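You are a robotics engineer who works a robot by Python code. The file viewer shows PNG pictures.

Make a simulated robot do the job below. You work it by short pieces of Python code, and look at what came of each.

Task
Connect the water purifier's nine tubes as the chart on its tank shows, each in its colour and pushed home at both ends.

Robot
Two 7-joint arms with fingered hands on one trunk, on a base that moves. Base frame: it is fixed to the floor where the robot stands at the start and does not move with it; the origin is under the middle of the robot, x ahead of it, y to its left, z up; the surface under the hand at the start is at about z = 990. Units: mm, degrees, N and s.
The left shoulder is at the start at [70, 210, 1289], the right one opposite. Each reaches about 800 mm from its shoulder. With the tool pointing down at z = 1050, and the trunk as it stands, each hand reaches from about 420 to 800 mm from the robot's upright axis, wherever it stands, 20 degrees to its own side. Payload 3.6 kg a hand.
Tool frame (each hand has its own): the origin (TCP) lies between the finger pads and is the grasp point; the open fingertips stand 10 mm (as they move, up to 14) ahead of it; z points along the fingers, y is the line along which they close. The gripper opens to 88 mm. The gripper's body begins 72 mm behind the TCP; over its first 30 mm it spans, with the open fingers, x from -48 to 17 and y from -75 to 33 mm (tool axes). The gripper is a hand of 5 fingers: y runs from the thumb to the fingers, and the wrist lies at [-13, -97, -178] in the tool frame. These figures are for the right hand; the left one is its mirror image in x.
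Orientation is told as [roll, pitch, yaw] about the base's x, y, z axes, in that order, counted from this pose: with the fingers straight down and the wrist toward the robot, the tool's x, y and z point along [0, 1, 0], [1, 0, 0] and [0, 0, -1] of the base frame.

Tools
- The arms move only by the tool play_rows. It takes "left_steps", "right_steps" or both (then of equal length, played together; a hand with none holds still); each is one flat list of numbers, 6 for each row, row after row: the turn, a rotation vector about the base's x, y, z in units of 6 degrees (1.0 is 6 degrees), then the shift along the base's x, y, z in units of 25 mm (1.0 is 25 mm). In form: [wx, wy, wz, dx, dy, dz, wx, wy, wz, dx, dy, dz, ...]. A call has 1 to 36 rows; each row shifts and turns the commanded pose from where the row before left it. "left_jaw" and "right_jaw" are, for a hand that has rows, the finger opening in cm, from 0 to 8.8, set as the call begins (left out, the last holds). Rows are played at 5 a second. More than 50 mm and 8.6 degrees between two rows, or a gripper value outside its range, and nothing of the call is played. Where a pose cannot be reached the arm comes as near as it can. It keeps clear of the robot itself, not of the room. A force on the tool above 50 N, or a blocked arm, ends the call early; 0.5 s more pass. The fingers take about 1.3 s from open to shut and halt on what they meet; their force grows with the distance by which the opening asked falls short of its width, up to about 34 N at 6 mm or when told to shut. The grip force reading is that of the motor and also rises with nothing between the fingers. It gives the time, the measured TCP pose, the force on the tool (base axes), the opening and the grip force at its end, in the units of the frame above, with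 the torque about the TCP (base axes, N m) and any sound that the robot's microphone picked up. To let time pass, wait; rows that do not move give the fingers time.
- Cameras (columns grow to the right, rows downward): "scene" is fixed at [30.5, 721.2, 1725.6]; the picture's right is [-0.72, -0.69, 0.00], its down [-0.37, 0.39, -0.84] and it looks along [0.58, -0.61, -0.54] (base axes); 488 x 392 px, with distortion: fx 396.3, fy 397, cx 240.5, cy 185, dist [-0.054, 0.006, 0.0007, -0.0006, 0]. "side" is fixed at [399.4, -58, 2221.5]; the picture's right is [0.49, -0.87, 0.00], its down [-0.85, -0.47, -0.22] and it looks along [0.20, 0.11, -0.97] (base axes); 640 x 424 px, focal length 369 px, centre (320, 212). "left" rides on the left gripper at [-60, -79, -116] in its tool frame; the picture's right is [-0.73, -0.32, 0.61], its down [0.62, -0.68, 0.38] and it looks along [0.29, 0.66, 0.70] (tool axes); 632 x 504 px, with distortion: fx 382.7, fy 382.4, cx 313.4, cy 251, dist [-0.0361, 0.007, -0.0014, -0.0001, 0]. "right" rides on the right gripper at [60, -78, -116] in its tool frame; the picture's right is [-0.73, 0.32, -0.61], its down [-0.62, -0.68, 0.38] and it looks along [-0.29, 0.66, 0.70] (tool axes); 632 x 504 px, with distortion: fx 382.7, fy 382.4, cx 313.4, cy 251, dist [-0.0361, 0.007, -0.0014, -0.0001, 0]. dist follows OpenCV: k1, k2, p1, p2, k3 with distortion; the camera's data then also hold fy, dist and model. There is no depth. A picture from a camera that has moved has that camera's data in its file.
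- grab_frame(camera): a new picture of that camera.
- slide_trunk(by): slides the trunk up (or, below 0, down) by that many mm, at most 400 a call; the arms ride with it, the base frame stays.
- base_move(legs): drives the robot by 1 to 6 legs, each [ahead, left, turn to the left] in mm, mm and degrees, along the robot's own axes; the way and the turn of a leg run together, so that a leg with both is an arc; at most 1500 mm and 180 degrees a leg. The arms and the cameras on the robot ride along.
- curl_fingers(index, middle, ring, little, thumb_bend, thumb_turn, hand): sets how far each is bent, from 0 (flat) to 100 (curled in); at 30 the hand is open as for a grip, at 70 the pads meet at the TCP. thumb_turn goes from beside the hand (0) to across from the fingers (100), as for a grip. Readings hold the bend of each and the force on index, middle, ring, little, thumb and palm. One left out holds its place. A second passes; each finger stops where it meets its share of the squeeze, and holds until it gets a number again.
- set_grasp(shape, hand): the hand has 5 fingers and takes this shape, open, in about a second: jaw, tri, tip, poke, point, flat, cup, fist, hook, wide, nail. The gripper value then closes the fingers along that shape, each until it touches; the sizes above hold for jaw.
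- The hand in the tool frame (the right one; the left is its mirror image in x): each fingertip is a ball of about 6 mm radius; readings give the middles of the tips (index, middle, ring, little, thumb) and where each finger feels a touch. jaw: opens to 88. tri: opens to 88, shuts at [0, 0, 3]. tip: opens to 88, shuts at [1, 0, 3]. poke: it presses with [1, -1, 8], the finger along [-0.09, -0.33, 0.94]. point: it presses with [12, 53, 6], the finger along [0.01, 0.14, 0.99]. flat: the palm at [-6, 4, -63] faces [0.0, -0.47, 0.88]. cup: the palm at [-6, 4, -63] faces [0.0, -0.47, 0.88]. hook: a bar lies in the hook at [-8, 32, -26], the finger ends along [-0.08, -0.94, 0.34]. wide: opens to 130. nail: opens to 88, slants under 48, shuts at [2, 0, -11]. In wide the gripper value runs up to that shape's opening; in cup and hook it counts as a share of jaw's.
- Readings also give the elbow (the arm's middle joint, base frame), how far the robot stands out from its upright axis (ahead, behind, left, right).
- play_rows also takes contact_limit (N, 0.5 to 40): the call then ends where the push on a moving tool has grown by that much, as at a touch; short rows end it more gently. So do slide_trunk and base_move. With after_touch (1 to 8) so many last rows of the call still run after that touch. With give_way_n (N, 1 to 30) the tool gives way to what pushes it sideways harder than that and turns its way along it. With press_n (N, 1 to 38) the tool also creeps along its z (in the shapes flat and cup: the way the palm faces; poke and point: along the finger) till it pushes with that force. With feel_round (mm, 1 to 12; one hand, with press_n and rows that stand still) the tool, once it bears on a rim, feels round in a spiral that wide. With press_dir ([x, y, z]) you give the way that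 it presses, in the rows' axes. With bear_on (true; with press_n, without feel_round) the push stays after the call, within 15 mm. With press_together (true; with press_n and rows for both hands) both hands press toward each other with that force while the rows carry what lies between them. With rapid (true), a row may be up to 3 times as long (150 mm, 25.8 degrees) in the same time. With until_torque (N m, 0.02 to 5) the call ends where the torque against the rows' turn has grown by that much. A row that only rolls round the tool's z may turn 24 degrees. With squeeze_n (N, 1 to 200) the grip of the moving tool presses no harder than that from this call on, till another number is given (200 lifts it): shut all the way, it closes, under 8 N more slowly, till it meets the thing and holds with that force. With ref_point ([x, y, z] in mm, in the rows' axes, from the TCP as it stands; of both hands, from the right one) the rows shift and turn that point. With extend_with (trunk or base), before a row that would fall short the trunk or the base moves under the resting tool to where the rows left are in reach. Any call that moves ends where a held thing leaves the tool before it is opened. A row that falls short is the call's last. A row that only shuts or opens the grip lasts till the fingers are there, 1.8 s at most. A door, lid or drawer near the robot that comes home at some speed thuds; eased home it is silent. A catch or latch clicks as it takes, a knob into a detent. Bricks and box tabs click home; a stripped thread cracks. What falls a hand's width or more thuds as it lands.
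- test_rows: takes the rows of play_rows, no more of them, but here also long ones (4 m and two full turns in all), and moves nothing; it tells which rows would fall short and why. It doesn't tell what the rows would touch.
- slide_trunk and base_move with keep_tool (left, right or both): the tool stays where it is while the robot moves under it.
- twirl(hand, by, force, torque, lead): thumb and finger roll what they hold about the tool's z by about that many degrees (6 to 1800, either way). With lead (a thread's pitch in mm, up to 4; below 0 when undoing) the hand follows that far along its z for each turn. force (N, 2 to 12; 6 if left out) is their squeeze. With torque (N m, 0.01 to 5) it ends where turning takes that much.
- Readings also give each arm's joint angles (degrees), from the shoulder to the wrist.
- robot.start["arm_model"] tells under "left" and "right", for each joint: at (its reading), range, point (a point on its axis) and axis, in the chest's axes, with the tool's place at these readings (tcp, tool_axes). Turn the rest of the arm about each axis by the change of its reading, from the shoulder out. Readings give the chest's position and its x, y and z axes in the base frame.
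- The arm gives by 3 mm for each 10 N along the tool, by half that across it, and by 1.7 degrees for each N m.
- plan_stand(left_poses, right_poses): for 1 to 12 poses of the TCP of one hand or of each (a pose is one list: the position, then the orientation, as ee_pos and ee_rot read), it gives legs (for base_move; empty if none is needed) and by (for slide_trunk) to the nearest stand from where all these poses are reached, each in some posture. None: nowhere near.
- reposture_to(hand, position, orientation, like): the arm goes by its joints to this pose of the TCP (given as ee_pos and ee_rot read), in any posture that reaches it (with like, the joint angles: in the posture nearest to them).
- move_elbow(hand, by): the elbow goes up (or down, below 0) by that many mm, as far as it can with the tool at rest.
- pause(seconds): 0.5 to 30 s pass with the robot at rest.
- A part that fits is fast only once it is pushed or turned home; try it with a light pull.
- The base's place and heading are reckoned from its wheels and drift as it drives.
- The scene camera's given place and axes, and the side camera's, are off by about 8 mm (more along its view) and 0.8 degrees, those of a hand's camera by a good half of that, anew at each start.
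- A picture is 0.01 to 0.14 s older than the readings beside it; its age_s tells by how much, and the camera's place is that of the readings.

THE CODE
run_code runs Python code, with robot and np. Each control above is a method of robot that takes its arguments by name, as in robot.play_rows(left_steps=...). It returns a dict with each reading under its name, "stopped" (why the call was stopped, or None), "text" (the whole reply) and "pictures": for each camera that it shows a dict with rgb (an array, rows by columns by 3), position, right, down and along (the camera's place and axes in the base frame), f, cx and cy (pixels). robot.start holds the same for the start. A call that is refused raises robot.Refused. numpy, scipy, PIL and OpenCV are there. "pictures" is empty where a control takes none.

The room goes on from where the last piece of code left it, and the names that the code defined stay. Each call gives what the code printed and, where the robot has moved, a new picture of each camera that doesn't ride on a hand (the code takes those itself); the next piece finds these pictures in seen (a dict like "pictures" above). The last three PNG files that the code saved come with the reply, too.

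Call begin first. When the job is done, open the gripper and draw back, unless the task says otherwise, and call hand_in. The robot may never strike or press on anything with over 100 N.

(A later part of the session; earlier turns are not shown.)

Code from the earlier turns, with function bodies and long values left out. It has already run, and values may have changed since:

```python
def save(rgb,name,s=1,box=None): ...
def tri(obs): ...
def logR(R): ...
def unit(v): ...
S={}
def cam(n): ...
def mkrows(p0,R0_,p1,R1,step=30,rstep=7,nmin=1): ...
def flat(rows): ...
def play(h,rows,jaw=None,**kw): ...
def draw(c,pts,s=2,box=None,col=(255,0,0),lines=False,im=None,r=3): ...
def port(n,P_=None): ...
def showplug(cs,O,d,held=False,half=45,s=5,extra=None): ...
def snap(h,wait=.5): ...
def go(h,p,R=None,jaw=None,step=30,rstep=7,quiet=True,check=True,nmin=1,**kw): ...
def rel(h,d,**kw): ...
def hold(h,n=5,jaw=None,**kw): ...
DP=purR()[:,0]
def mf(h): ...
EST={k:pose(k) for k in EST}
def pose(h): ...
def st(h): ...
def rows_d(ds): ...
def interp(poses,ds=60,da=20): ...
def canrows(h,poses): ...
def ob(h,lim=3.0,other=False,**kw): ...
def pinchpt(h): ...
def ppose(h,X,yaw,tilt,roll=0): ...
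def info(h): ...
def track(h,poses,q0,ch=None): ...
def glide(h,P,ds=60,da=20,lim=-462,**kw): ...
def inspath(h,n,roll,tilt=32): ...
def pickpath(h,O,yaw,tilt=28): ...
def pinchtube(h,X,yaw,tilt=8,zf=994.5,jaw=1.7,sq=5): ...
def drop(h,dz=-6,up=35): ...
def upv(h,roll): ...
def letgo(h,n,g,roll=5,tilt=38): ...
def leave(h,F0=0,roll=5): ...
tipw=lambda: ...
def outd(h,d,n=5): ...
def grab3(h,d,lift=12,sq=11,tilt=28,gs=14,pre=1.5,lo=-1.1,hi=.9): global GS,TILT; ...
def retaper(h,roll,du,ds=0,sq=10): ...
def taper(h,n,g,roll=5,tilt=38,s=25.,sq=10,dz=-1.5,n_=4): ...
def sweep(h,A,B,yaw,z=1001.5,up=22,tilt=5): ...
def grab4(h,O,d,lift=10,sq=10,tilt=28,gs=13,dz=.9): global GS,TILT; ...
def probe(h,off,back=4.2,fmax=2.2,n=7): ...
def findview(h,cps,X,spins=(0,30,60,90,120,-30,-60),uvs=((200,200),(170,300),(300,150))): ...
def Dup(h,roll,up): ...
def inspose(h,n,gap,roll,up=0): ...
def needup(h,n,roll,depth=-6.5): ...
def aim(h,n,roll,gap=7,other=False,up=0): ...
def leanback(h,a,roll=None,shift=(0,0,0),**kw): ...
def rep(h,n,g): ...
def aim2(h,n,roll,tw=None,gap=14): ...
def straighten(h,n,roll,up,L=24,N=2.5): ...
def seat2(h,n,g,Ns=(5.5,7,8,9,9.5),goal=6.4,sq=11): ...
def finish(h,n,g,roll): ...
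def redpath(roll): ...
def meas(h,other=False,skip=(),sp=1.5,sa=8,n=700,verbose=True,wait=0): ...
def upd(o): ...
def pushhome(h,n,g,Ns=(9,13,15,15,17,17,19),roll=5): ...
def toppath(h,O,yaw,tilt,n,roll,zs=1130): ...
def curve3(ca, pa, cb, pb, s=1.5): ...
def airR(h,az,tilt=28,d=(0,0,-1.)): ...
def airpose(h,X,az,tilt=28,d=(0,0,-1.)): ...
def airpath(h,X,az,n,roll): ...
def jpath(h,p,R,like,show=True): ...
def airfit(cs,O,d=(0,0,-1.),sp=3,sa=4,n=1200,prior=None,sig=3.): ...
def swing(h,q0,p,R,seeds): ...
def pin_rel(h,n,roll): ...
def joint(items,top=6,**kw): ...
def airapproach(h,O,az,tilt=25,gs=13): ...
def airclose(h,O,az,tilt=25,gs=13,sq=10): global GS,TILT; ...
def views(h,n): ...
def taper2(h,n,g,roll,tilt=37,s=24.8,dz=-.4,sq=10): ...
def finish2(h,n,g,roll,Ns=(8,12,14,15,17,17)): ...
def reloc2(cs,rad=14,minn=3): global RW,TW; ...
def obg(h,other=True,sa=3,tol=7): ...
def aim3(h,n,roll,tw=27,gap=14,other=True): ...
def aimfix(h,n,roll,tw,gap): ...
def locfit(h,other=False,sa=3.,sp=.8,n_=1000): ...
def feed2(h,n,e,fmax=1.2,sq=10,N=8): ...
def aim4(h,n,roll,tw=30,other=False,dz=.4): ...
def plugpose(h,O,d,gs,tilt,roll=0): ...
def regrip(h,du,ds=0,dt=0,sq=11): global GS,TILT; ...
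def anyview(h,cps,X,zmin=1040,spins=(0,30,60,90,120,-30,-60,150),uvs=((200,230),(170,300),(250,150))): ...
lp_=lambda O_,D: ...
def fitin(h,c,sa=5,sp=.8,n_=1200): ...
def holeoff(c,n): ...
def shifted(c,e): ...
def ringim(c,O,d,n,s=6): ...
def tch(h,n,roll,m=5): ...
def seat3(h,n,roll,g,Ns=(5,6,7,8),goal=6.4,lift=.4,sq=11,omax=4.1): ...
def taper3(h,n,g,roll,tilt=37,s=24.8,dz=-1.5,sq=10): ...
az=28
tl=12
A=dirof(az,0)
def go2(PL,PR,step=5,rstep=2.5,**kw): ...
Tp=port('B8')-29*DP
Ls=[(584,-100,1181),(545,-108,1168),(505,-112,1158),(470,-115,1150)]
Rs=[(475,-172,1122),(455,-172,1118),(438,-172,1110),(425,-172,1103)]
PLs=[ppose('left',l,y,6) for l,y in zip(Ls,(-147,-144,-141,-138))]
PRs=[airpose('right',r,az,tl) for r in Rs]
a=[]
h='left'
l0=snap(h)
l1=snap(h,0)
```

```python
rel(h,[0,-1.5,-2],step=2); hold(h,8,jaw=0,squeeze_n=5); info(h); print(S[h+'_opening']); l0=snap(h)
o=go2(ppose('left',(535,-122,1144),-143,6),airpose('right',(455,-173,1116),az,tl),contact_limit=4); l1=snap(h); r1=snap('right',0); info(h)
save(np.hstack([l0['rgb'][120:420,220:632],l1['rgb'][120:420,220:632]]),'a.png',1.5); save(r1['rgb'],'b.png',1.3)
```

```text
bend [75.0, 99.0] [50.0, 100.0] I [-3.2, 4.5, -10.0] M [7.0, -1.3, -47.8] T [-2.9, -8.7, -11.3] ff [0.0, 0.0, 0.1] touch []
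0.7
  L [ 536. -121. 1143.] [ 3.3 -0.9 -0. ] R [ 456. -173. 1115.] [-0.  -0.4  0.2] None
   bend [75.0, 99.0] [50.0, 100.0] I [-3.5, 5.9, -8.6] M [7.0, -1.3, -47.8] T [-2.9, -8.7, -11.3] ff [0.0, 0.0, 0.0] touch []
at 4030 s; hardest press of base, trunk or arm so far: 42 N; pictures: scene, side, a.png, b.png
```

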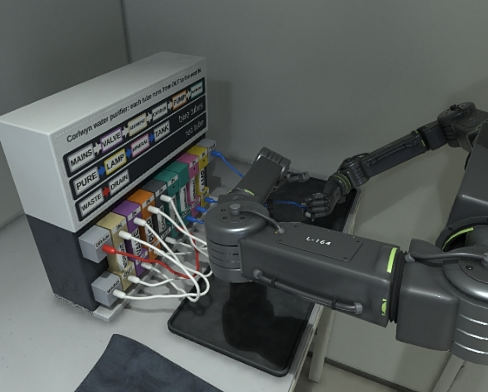

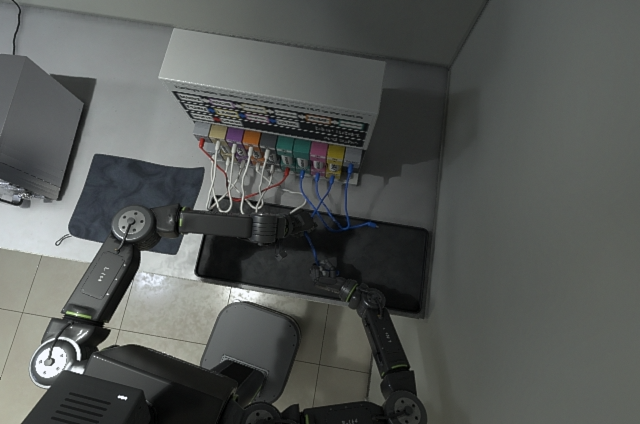

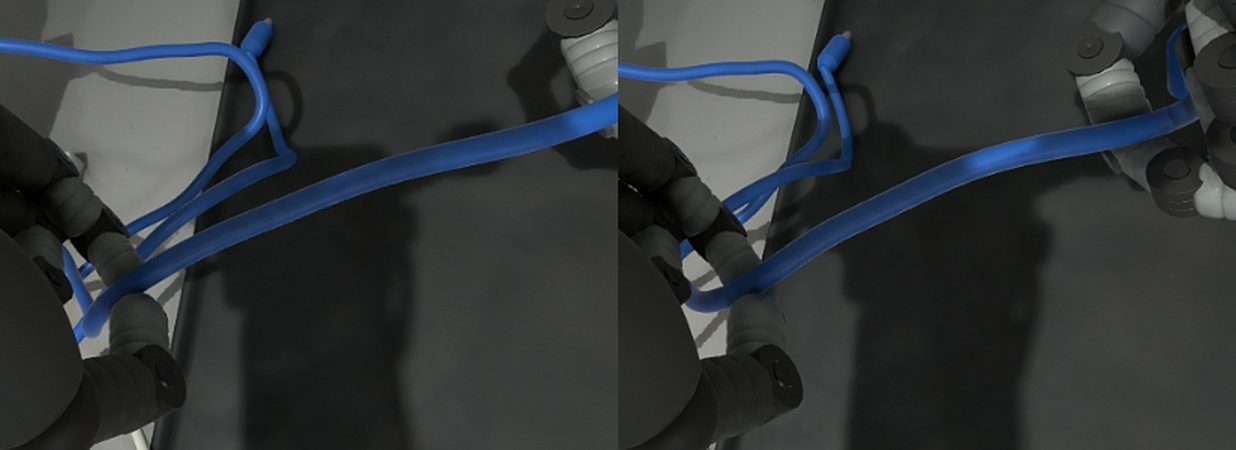

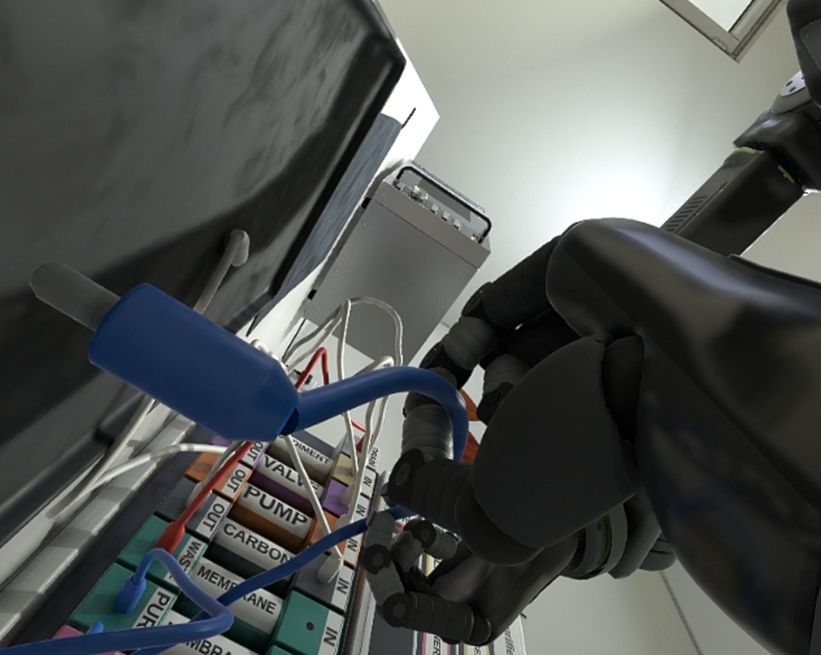

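```python
rel(h,[9,-2,0],step=3); hold(h,5,jaw=1.5,squeeze_n=20); l0=snap(h); r0=snap('right',0)
go('right',*airpose('right',(440,-178,1116),az,tl),step=5); l1=snap(h); r1=snap('right',0); print(pinchpt(h),mf(h))
save(l1['rgb'],'a.png',1.5); save(r1['rgb'],'b.png',1.5)
```

```text
[ 543.11 -122.99 1145.96] [0.07 0.05 0.19]
at 4035 s; hardest press of base, trunk or arm so far: 42 N; pictures: scene, side, a.png, b.png
```

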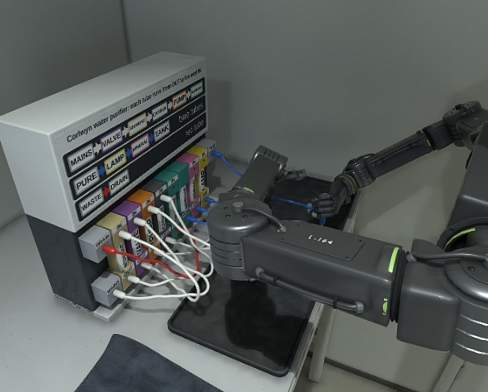

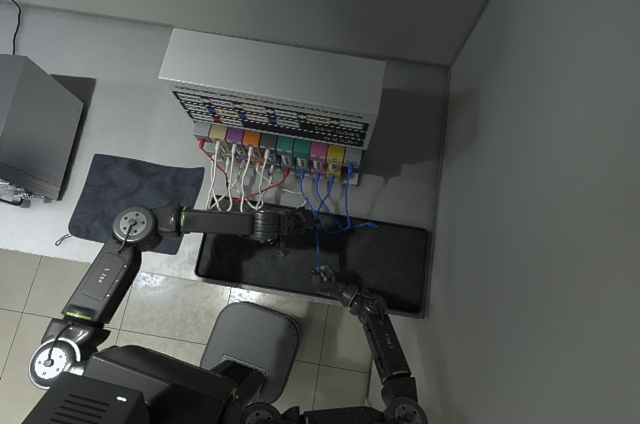

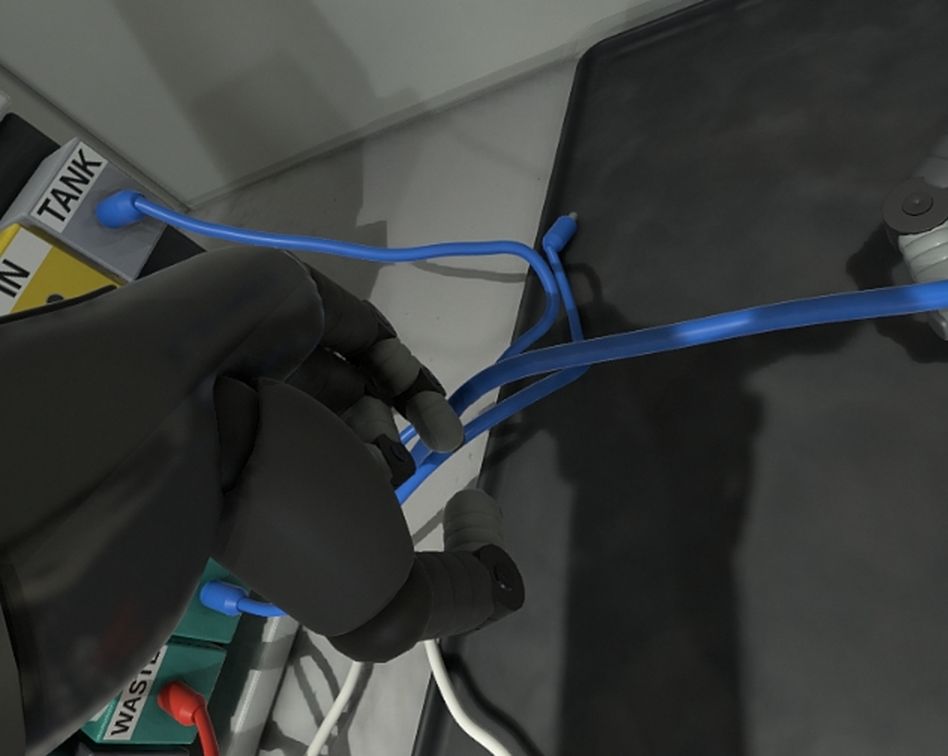

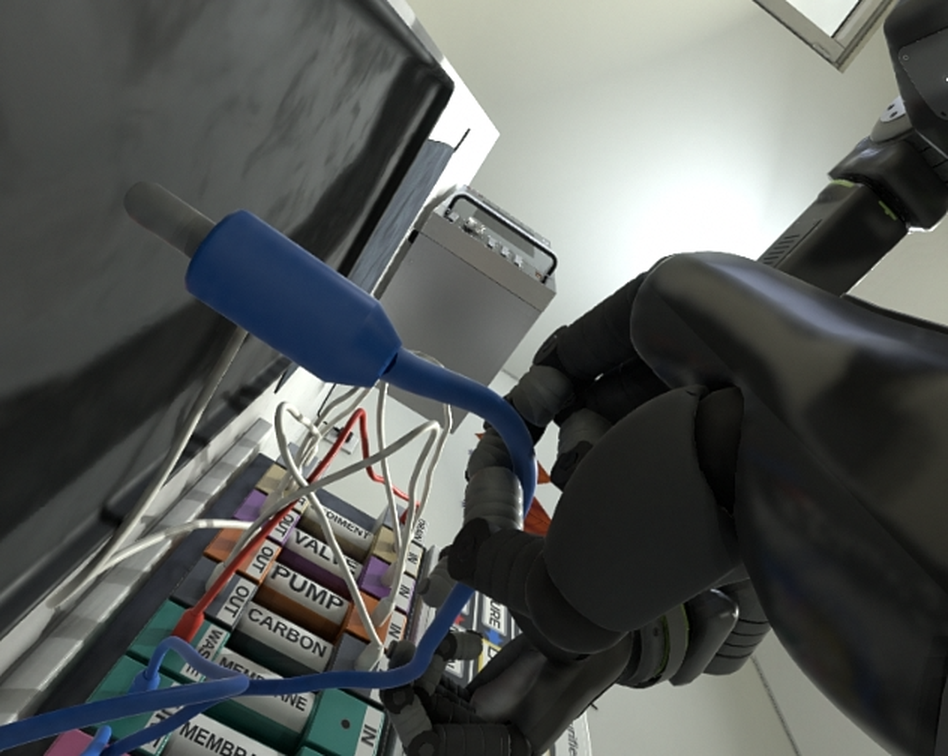

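```python
pl=[(470,393),(510,368),(580,353),(650,338),(720,325),(800,312),(870,302),(940,295)]
pr=[(250,685),(330,680),(390,678),(425,660),(445,625),(468,590),(500,545),(527,500),(527,460)]
TB=curve3(l1,pl,r1,pr,1.5)
cd_=cam('side'); cs_=cam('scene')
save(np.hstack([draw(cd_,TB,5,(270,190,370,300),(255,0,255)),draw(cs_,TB,5,(250,150,370,260),(255,0,255))]),'a.png')
```

```text
[ 540.6 -141.5 1151.5] res 0.2
[ 533.  -150.1 1147.8] res 0.3
[ 541.1 -183.5 1096.5] res 0.0
[ 500.7 -160.2 1140. ] res 0.1
[ 485.6 -163.8 1137.1] res 0.3
[ 469.5 -166.9 1134.5] res 0.3
[ 456.5 -169.1 1132.4] res 0.2
[ 444.2 -171.5 1128.7] res 0.4
at 4036 s; hardest press of base, trunk or arm so far: 42 N; pictures: a.png
```

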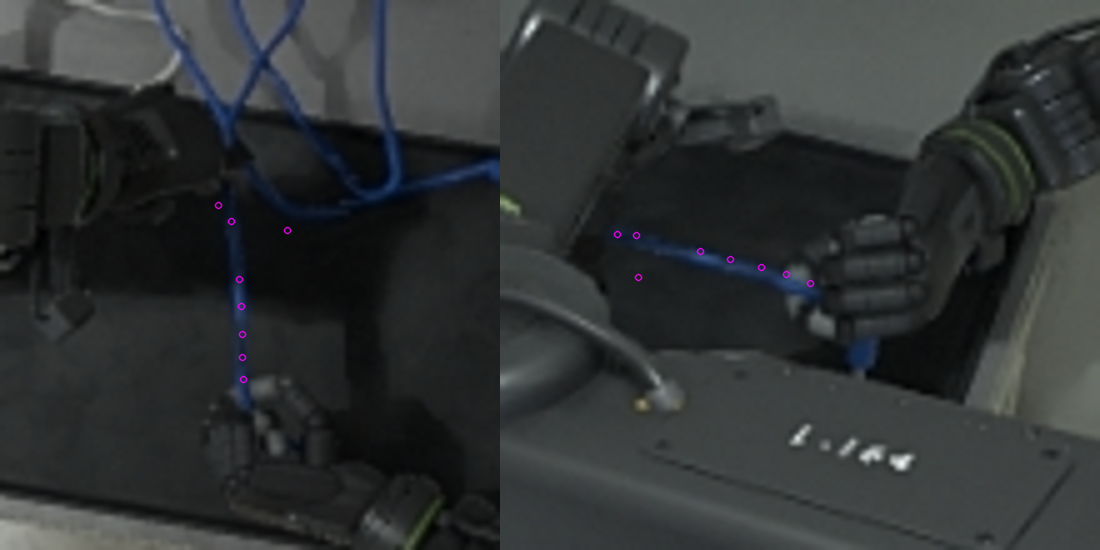

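```python
Xa=np.array([484,-164,1137.]); yw=-152; hold(h,3,jaw=2.2,squeeze_n=20)
P=[ppose(h,(535,-128,1175),-146,6),ppose(h,Xa+[0,0,28],yw,6),ppose(h,Xa+[0,0,-7],yw,6)]; print(canrows(h,P))
go(h,*P[0],step=8,contact_limit=4); go(h,*P[1],step=8,contact_limit=4); l0=snap(h); st(h)
go(h,*ppose(h,Xa+[0,0,10],yw,6),step=5,contact_limit=3); l1=snap(h); r1=snap('right',0)
save(np.hstack([draw(x,TB[[0,1,3,4,5,6,7]],1.5,(200,130,632,430),(255,0,255)) for x in (l0,l1)]),'a.png'); save(r1['rgb'],'b.png',1.3)
```

```text
(True, 'every row is in reach')
left p [ 484.42 -164.19 1152.3 ] q [  82.    0.  -94.   81. -113.   50. -143.] elb [ 437.  229. 1361.] F [-0.19  0.07 -0.2 ] open 21.7 grip 0.1
at 4045 s; hardest press of base, trunk or arm so far: 42 N; pictures: scene, side, a.png, b.png
```

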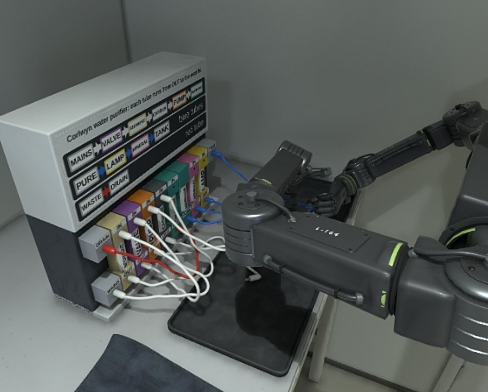

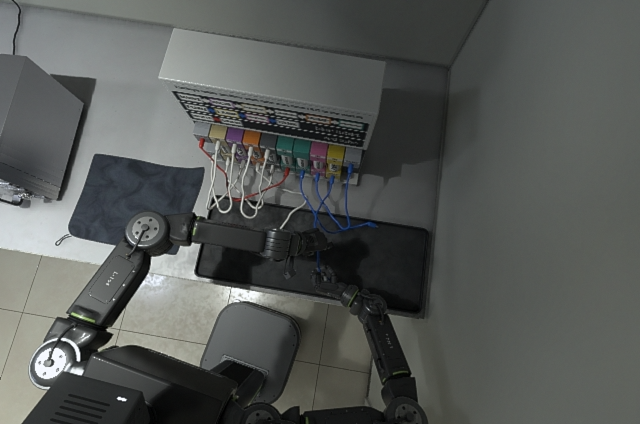

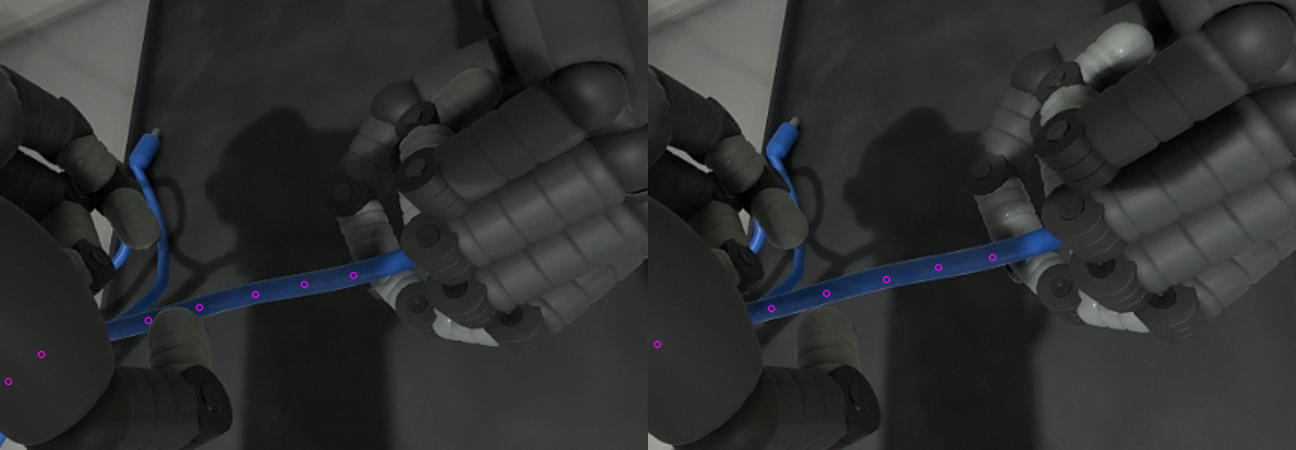

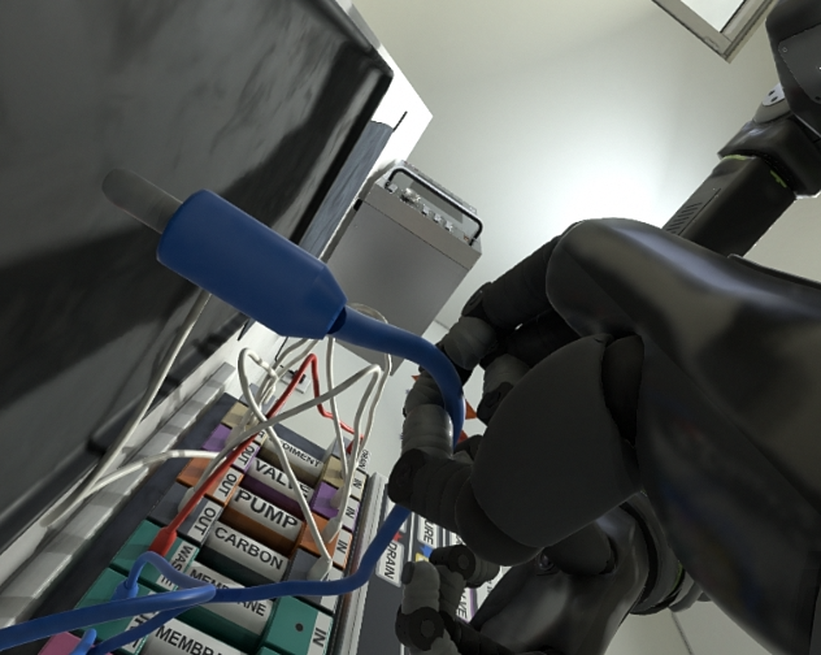

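```python
go(h,*ppose(h,Xa+[0,0,-8],yw,-5),step=3,rstep=2,contact_limit=3); l0=snap(h); print(pinchpt(h))
hold(h,9,jaw=0,squeeze_n=5); info(h); print(S[h+'_opening']); l1=snap(h); rel(h,[0,0,12],step=3); l2=snap(h); r1=snap('right',0)
save(np.hstack([x['rgb'][180:420,230:560] for x in (l0,l1,l2)]),'a.png',1.5); save(r1['rgb'],'b.png',1.3)
```

```text
[ 484.55 -164.31 1129.89]
   bend [75.0, 99.0] [50.0, 100.0] I [-3.9, 5.4, -9.5] M [7.1, -2.5, -47.6] T [-2.9, -9.8, -10.6] ff [0.0, 0.1, 0.0] touch []
0.2
at 4054 s; hardest press of base, trunk or arm so far: 42 N; pictures: scene, side, a.png, b.png
```

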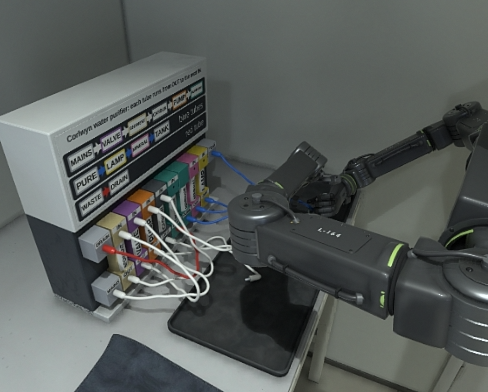

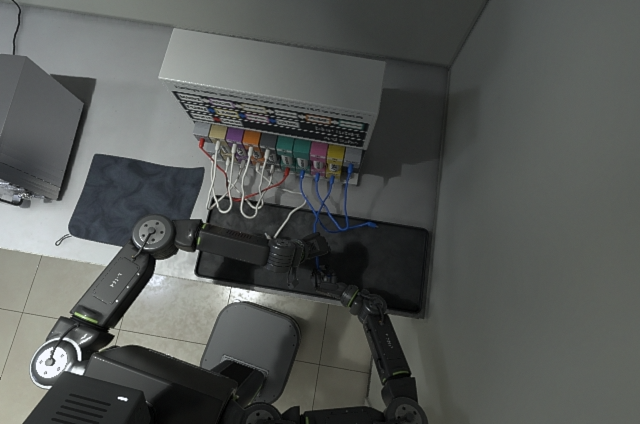

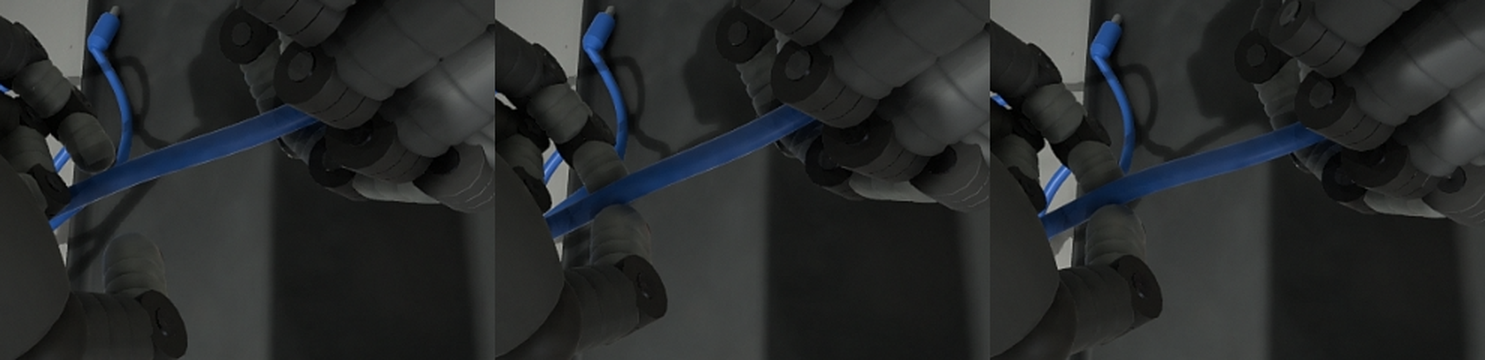

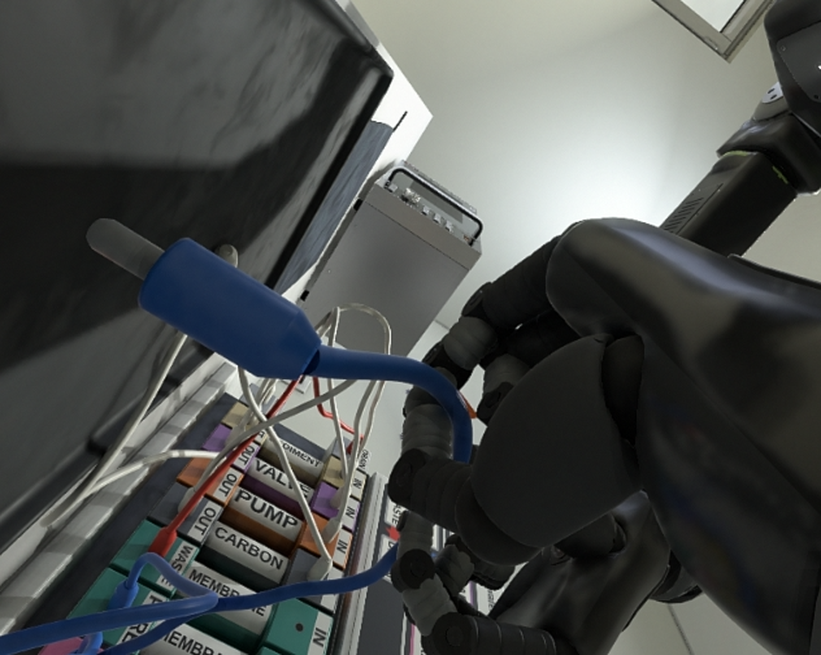

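```python
hold('right',6,jaw=3.4,squeeze_n=20); snap('right',0); rel('right',-35*A+[0,0,-3],step=5,contact_limit=3); r1=snap('right'); l1=snap('left',0)
save(r1['rgb'],'a.png',1.3); save(l1['rgb'],'b.png',1.3); st('right')
```

```text
right p [ 417.68 -190.16 1112.  ] q [ 49.  79. -90. 103.   3.  49. -34.] elb [  87. -408. 1343.] F [ 0.03  0.09 -0.2 ] open 33.9 grip 0.2
at 4059 s; hardest press of base, trunk or arm so far: 42 N; pictures: scene, side, a.png, b.png
```

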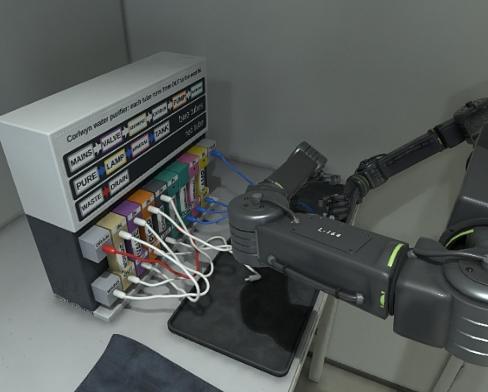

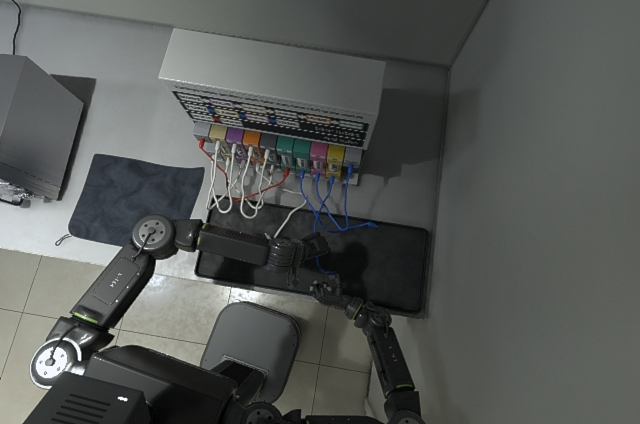

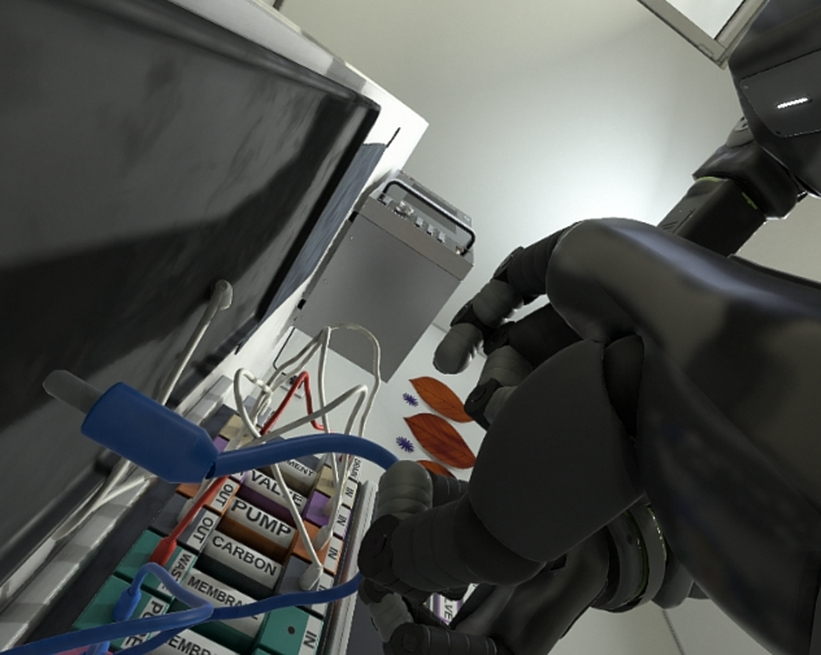

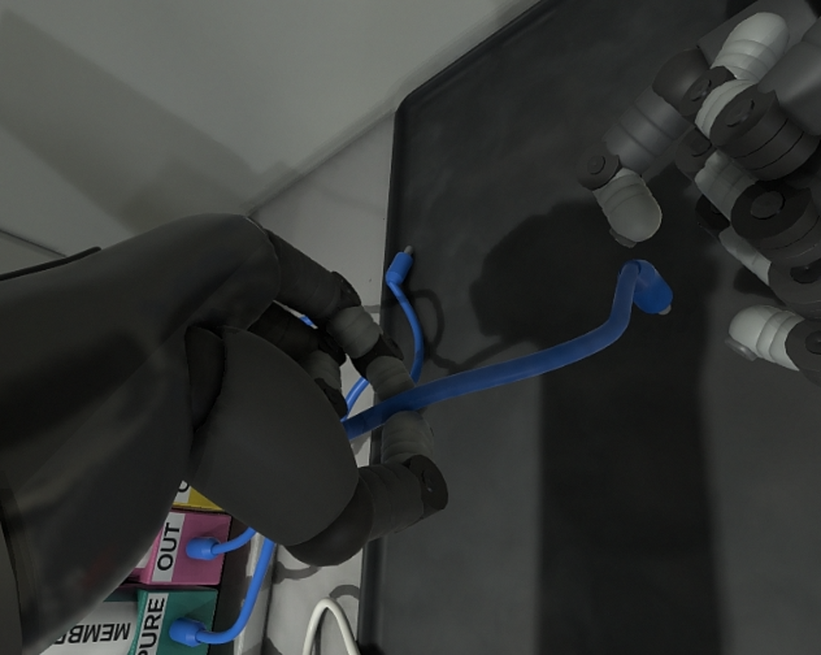

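```python
p,R=ppose(h,(525,-65,1172),-148,0); print(canrows(h,[(p,R)])); go(h,p,R,step=8,contact_limit=4); st(h); print(mf(h))
h='right'; az=45; go(h,*airpose(h,(425,-180,1125),az,22),step=10,rstep=4); upd(robot.pause(seconds=1.5)); cl=snap('left',0); cr=snap('right',0); st(h)
save(cl['rgb'],'a.png',1.5); save(cr['rgb'],'b.png',1.5)
```

```text
(True, 'every row is in reach')
left p [ 526.02  -63.7  1161.8 ] q [  82.   17.  -92.   96. -120.   56. -142.] elb [ 450.  318. 1362.] F [ 1.08 -1.44  0.2 ] open 0.2 grip 4.9
[ 0.97 -0.24 -0.35]
right p [ 432.67 -172.02 1123.8 ] q [ 62.  72. -92.  96. -19.  61.  -8.] elb [ 131. -407. 1343.] F [-0.43 -1.23  1.  ] open 34.0 grip 0.1
at 4067 s; hardest press of base, trunk or arm so far: 42 N; pictures: scene, side, a.png, b.png
```

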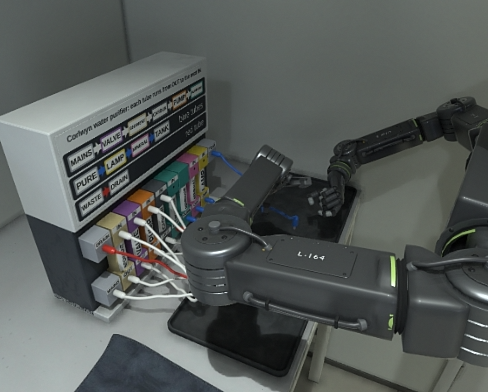

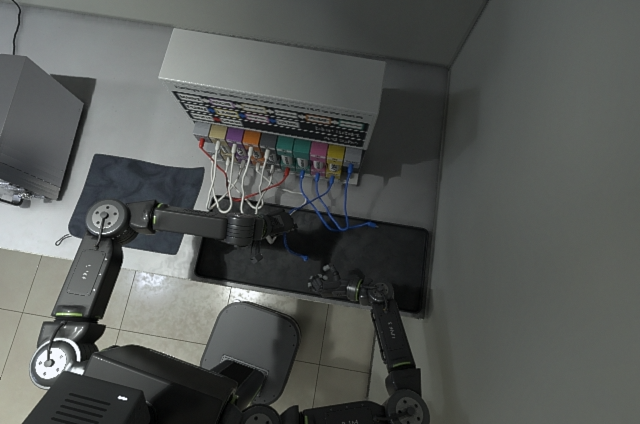

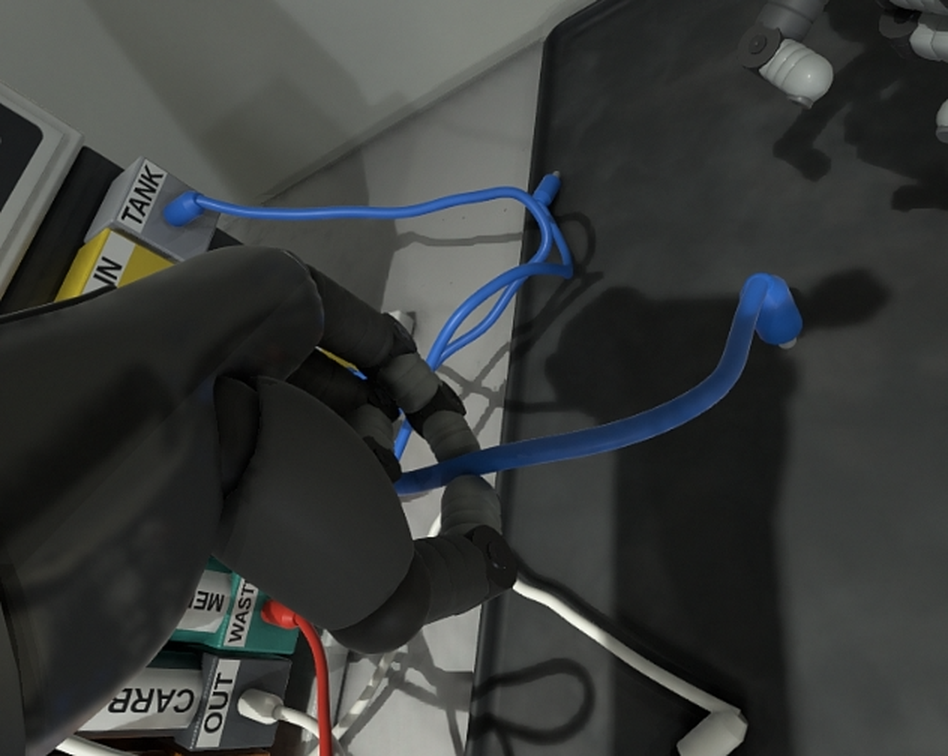

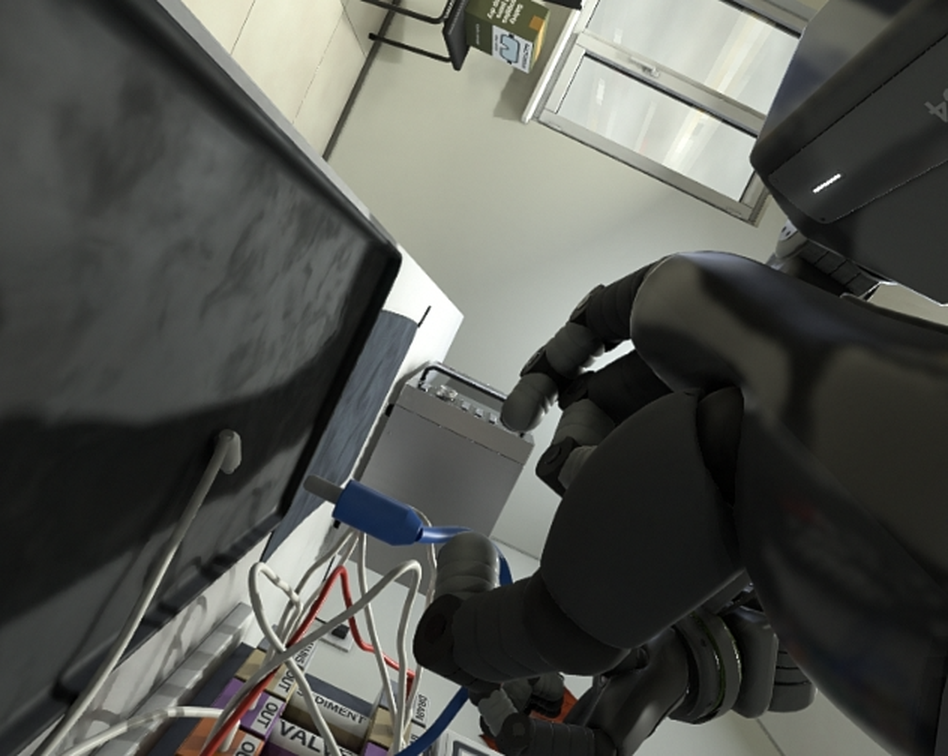

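```python
T_,res=tri([(cl,np.array([768,283])/1.5),(cr,np.array([423,534])/1.5)]); print(T_,res,pinchpt('left'))
O,d,sb=airfit([cl,cr],T_+[0,0,-29],sig=5); save(showplug([cl,cr],O,d),'b.png',.7)
az=50; O,d,im=airapproach(h,O,az,tilt=27); save(im,'a.png',.7)
```

```text
[ 462.04 -132.56 1117.99] [array([-5.3, -1.2]), array([ 0.4, -4.6])] [ 524.5   -63.82 1172.09]
  air plug [ 464.9 -133.  1088.2] [-0.   -0.05 -1.  ] score 1.49
  air plug [ 464.  -133.6 1086.6] [-0.02  0.07 -1.  ] score 1.56
  air plug [ 464.7 -136.  1081.6] [-0.    0.06 -1.  ] score 1.53
right p [ 456.86 -141.   1099.2 ] q [ 65.  62. -95.  90. -24.  62.  -3.] elb [ 179. -386. 1331.] F [-0.22  0.29  0.4 ] open 23.4 grip 0.0
at 4074 s; hardest press of base, trunk or arm so far: 42 N; pictures: scene, side, b.png, a.png
```

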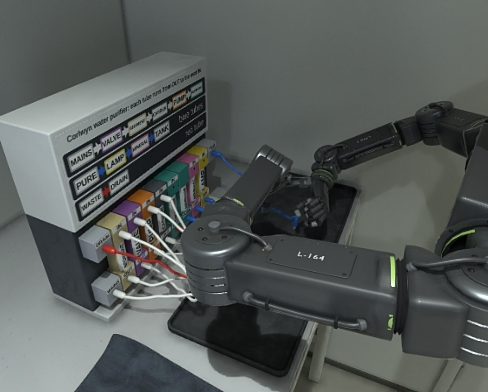

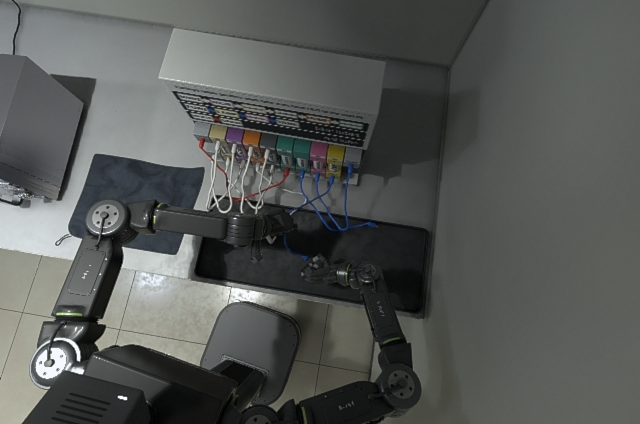

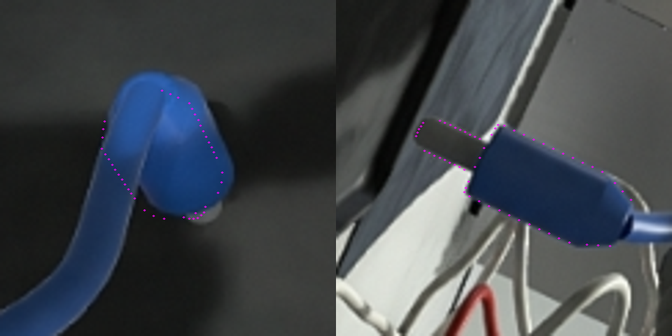

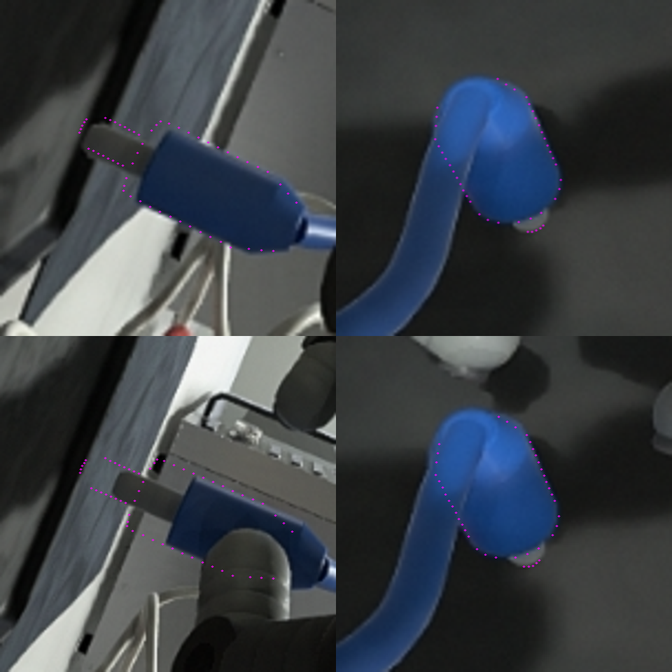

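```python
cr=snap(h); O,d,sb=airfit([cr],np.array([464.5,-133.3,1088.]),sp=1.5,sig=1.5); save(showplug([cr],O,d),'b.png',.7)
assert abs(O[2]-1088)<2.5
ims=[]; im=airclose(h,O,az,tilt=27); save(im,'a.png',.7)
```

```text
air plug [ 465.3 -134.3 1088.4] [-0.   -0.05 -1.  ] score 1.65
  air plug [ 465.4 -134.4 1087.6] [-0.   -0.05 -1.  ] score 1.65
  air plug [ 465.9 -134.9 1086.6] [ 0.01 -0.06 -1.  ] score 1.82
   off along/side/up [ 0.4 -0.5 -1. ]
   bend [71.0, 93.0] [50.0, 100.0] I [2.9, 15.9, -10.7] M [-7.0, -3.0, -39.0] T [1.4, -17.4, -12.0] ff [0.0, 0.1, 0.1] touch []
   bend [74.0, 100.0] [50.0, 100.0] I [2.3, 9.9, -9.9] M [-6.8, -1.8, -49.1] T [1.7, -11.0, -11.7] ff [7.8, 0.1, 8.0] touch [[1.1, 5.6, -9.8], [2.0, -7.3, -11.1]]
   op 8.2 out 0.5015273608378823
  t4083 tip [ 465.9 -135.9 1073.3] yp [-91.4 -86.4] tilt 24.1 side -2.5 s 15.4 out 1.0 sc 1.86 ff 7.7 0.0 8.0 op 8.2
at 4083 s; hardest press of base, trunk or arm so far: 42 N; pictures: scene, side, b.png, a.png
```

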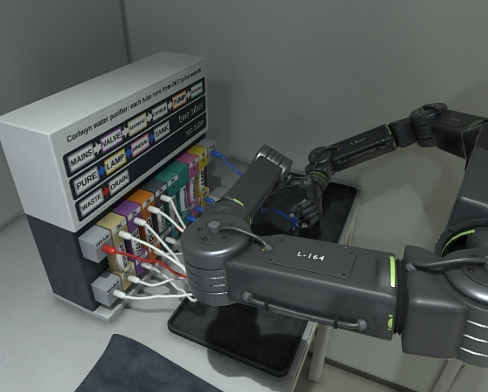

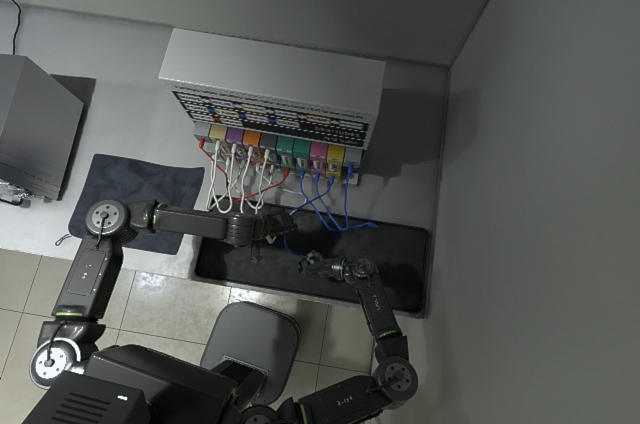

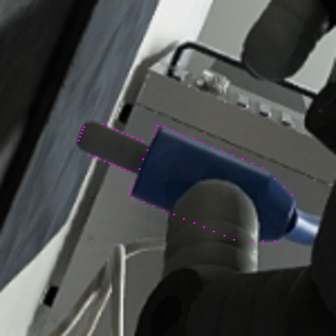

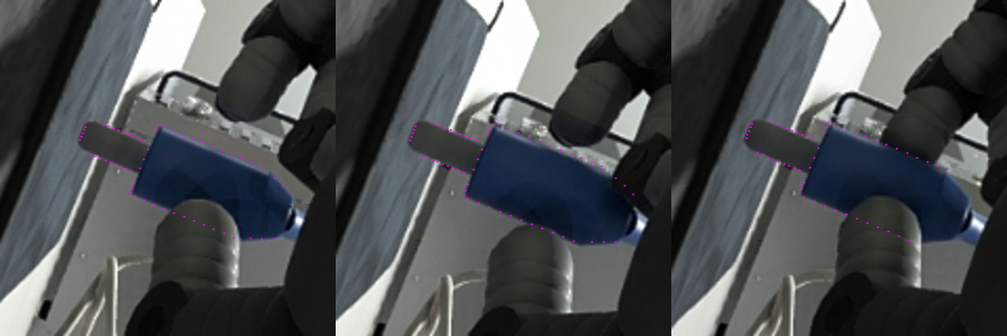

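```python
snap('left',0); rel('left',[0,-8,-30],step=8,contact_limit=4); hold('left',6,jaw=3.2,squeeze_n=20); O,d,cs=ob(h,4)
snap('left',0); rel('left',[-5,10,50],step=6,contact_limit=3); O,d,cs=ob(h,4); l1=snap('left',0); save(l1['rgb'],'b.png',1.2)
go('left',*ppose('left',(500,110,1270),-115,10),step=20,contact_limit=4); O,d,cs=ob(h,4); st('left'); save(cs[0]['rgb'],'a.png',1.2)
n='T7'; roll=35; Pn=port(n)
P=[airpose(h,(490,-130,1135),az,27,d=unit([.5,0,-.87])),ppose(h,[540,-128,1190],-1.4,27,45),ppose(h,[640,-128,1205],-1.4,28,roll)]
print(canrows(h,P+inspath(h,n,roll,28))); w,Q,E=track(h,interp([EST[h]]+P+inspath(h,n,roll,28)),S[h+'_joint angles']); print(w,np.round(Q[::2,0]),E[:,0,1].min())
```

```text
t4087 tip [ 466.  -138.2 1073.4] yp [-61.6 -85.4] tilt 25.2 side -4.5 s 14.3 out -0.3 sc 1.70 ff 8.1 0.1 8.3 op 8.5
  t4090 tip [ 465.8 -138.5 1073.4] yp [-64.6 -85.4] tilt 25.0 side -4.4 s 14.3 out -0.7 sc 1.70 ff 8.1 0.0 8.5 op 8.5
  t4099 tip [ 465.7 -137.4 1074.7] yp [-64.3 -85.6] tilt 25.2 side -4.1 s 14.7 out -0.6 sc 1.85 ff 7.8 0.0 7.9 op 9.5
left p [ 499.87  111.05 1260.2 ] q [  91.   50.  -85.  130. -117.   71. -108.] elb [ 395.  483. 1413.] F [-0.45 -0.69 -0.3 ] open 31.8 grip 0.1
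(True, 'every row is in reach')
[20.12] [[  66.   58.  -96.   87.  -23.   61.   -3.]
 [  63.   60.  -89.   91.  -25.   54.  -28.]
 [  81.   58.  -98.   97.  -56.   54.  -23.]
 [  96.   52. -108.  107.  -88.   56.  -16.]
 [ 103.   40. -114.  100. -102.   60.  -17.]
 [  99.   25. -115.   72.  -95.   59.  -30.]
 [  96.   19. -115.   62. -100.   54.  -24.]] -384.26034343317144
at 4099 s; hardest press of base, trunk or arm so far: 42 N; pictures: scene, side, b.png, a.png
```

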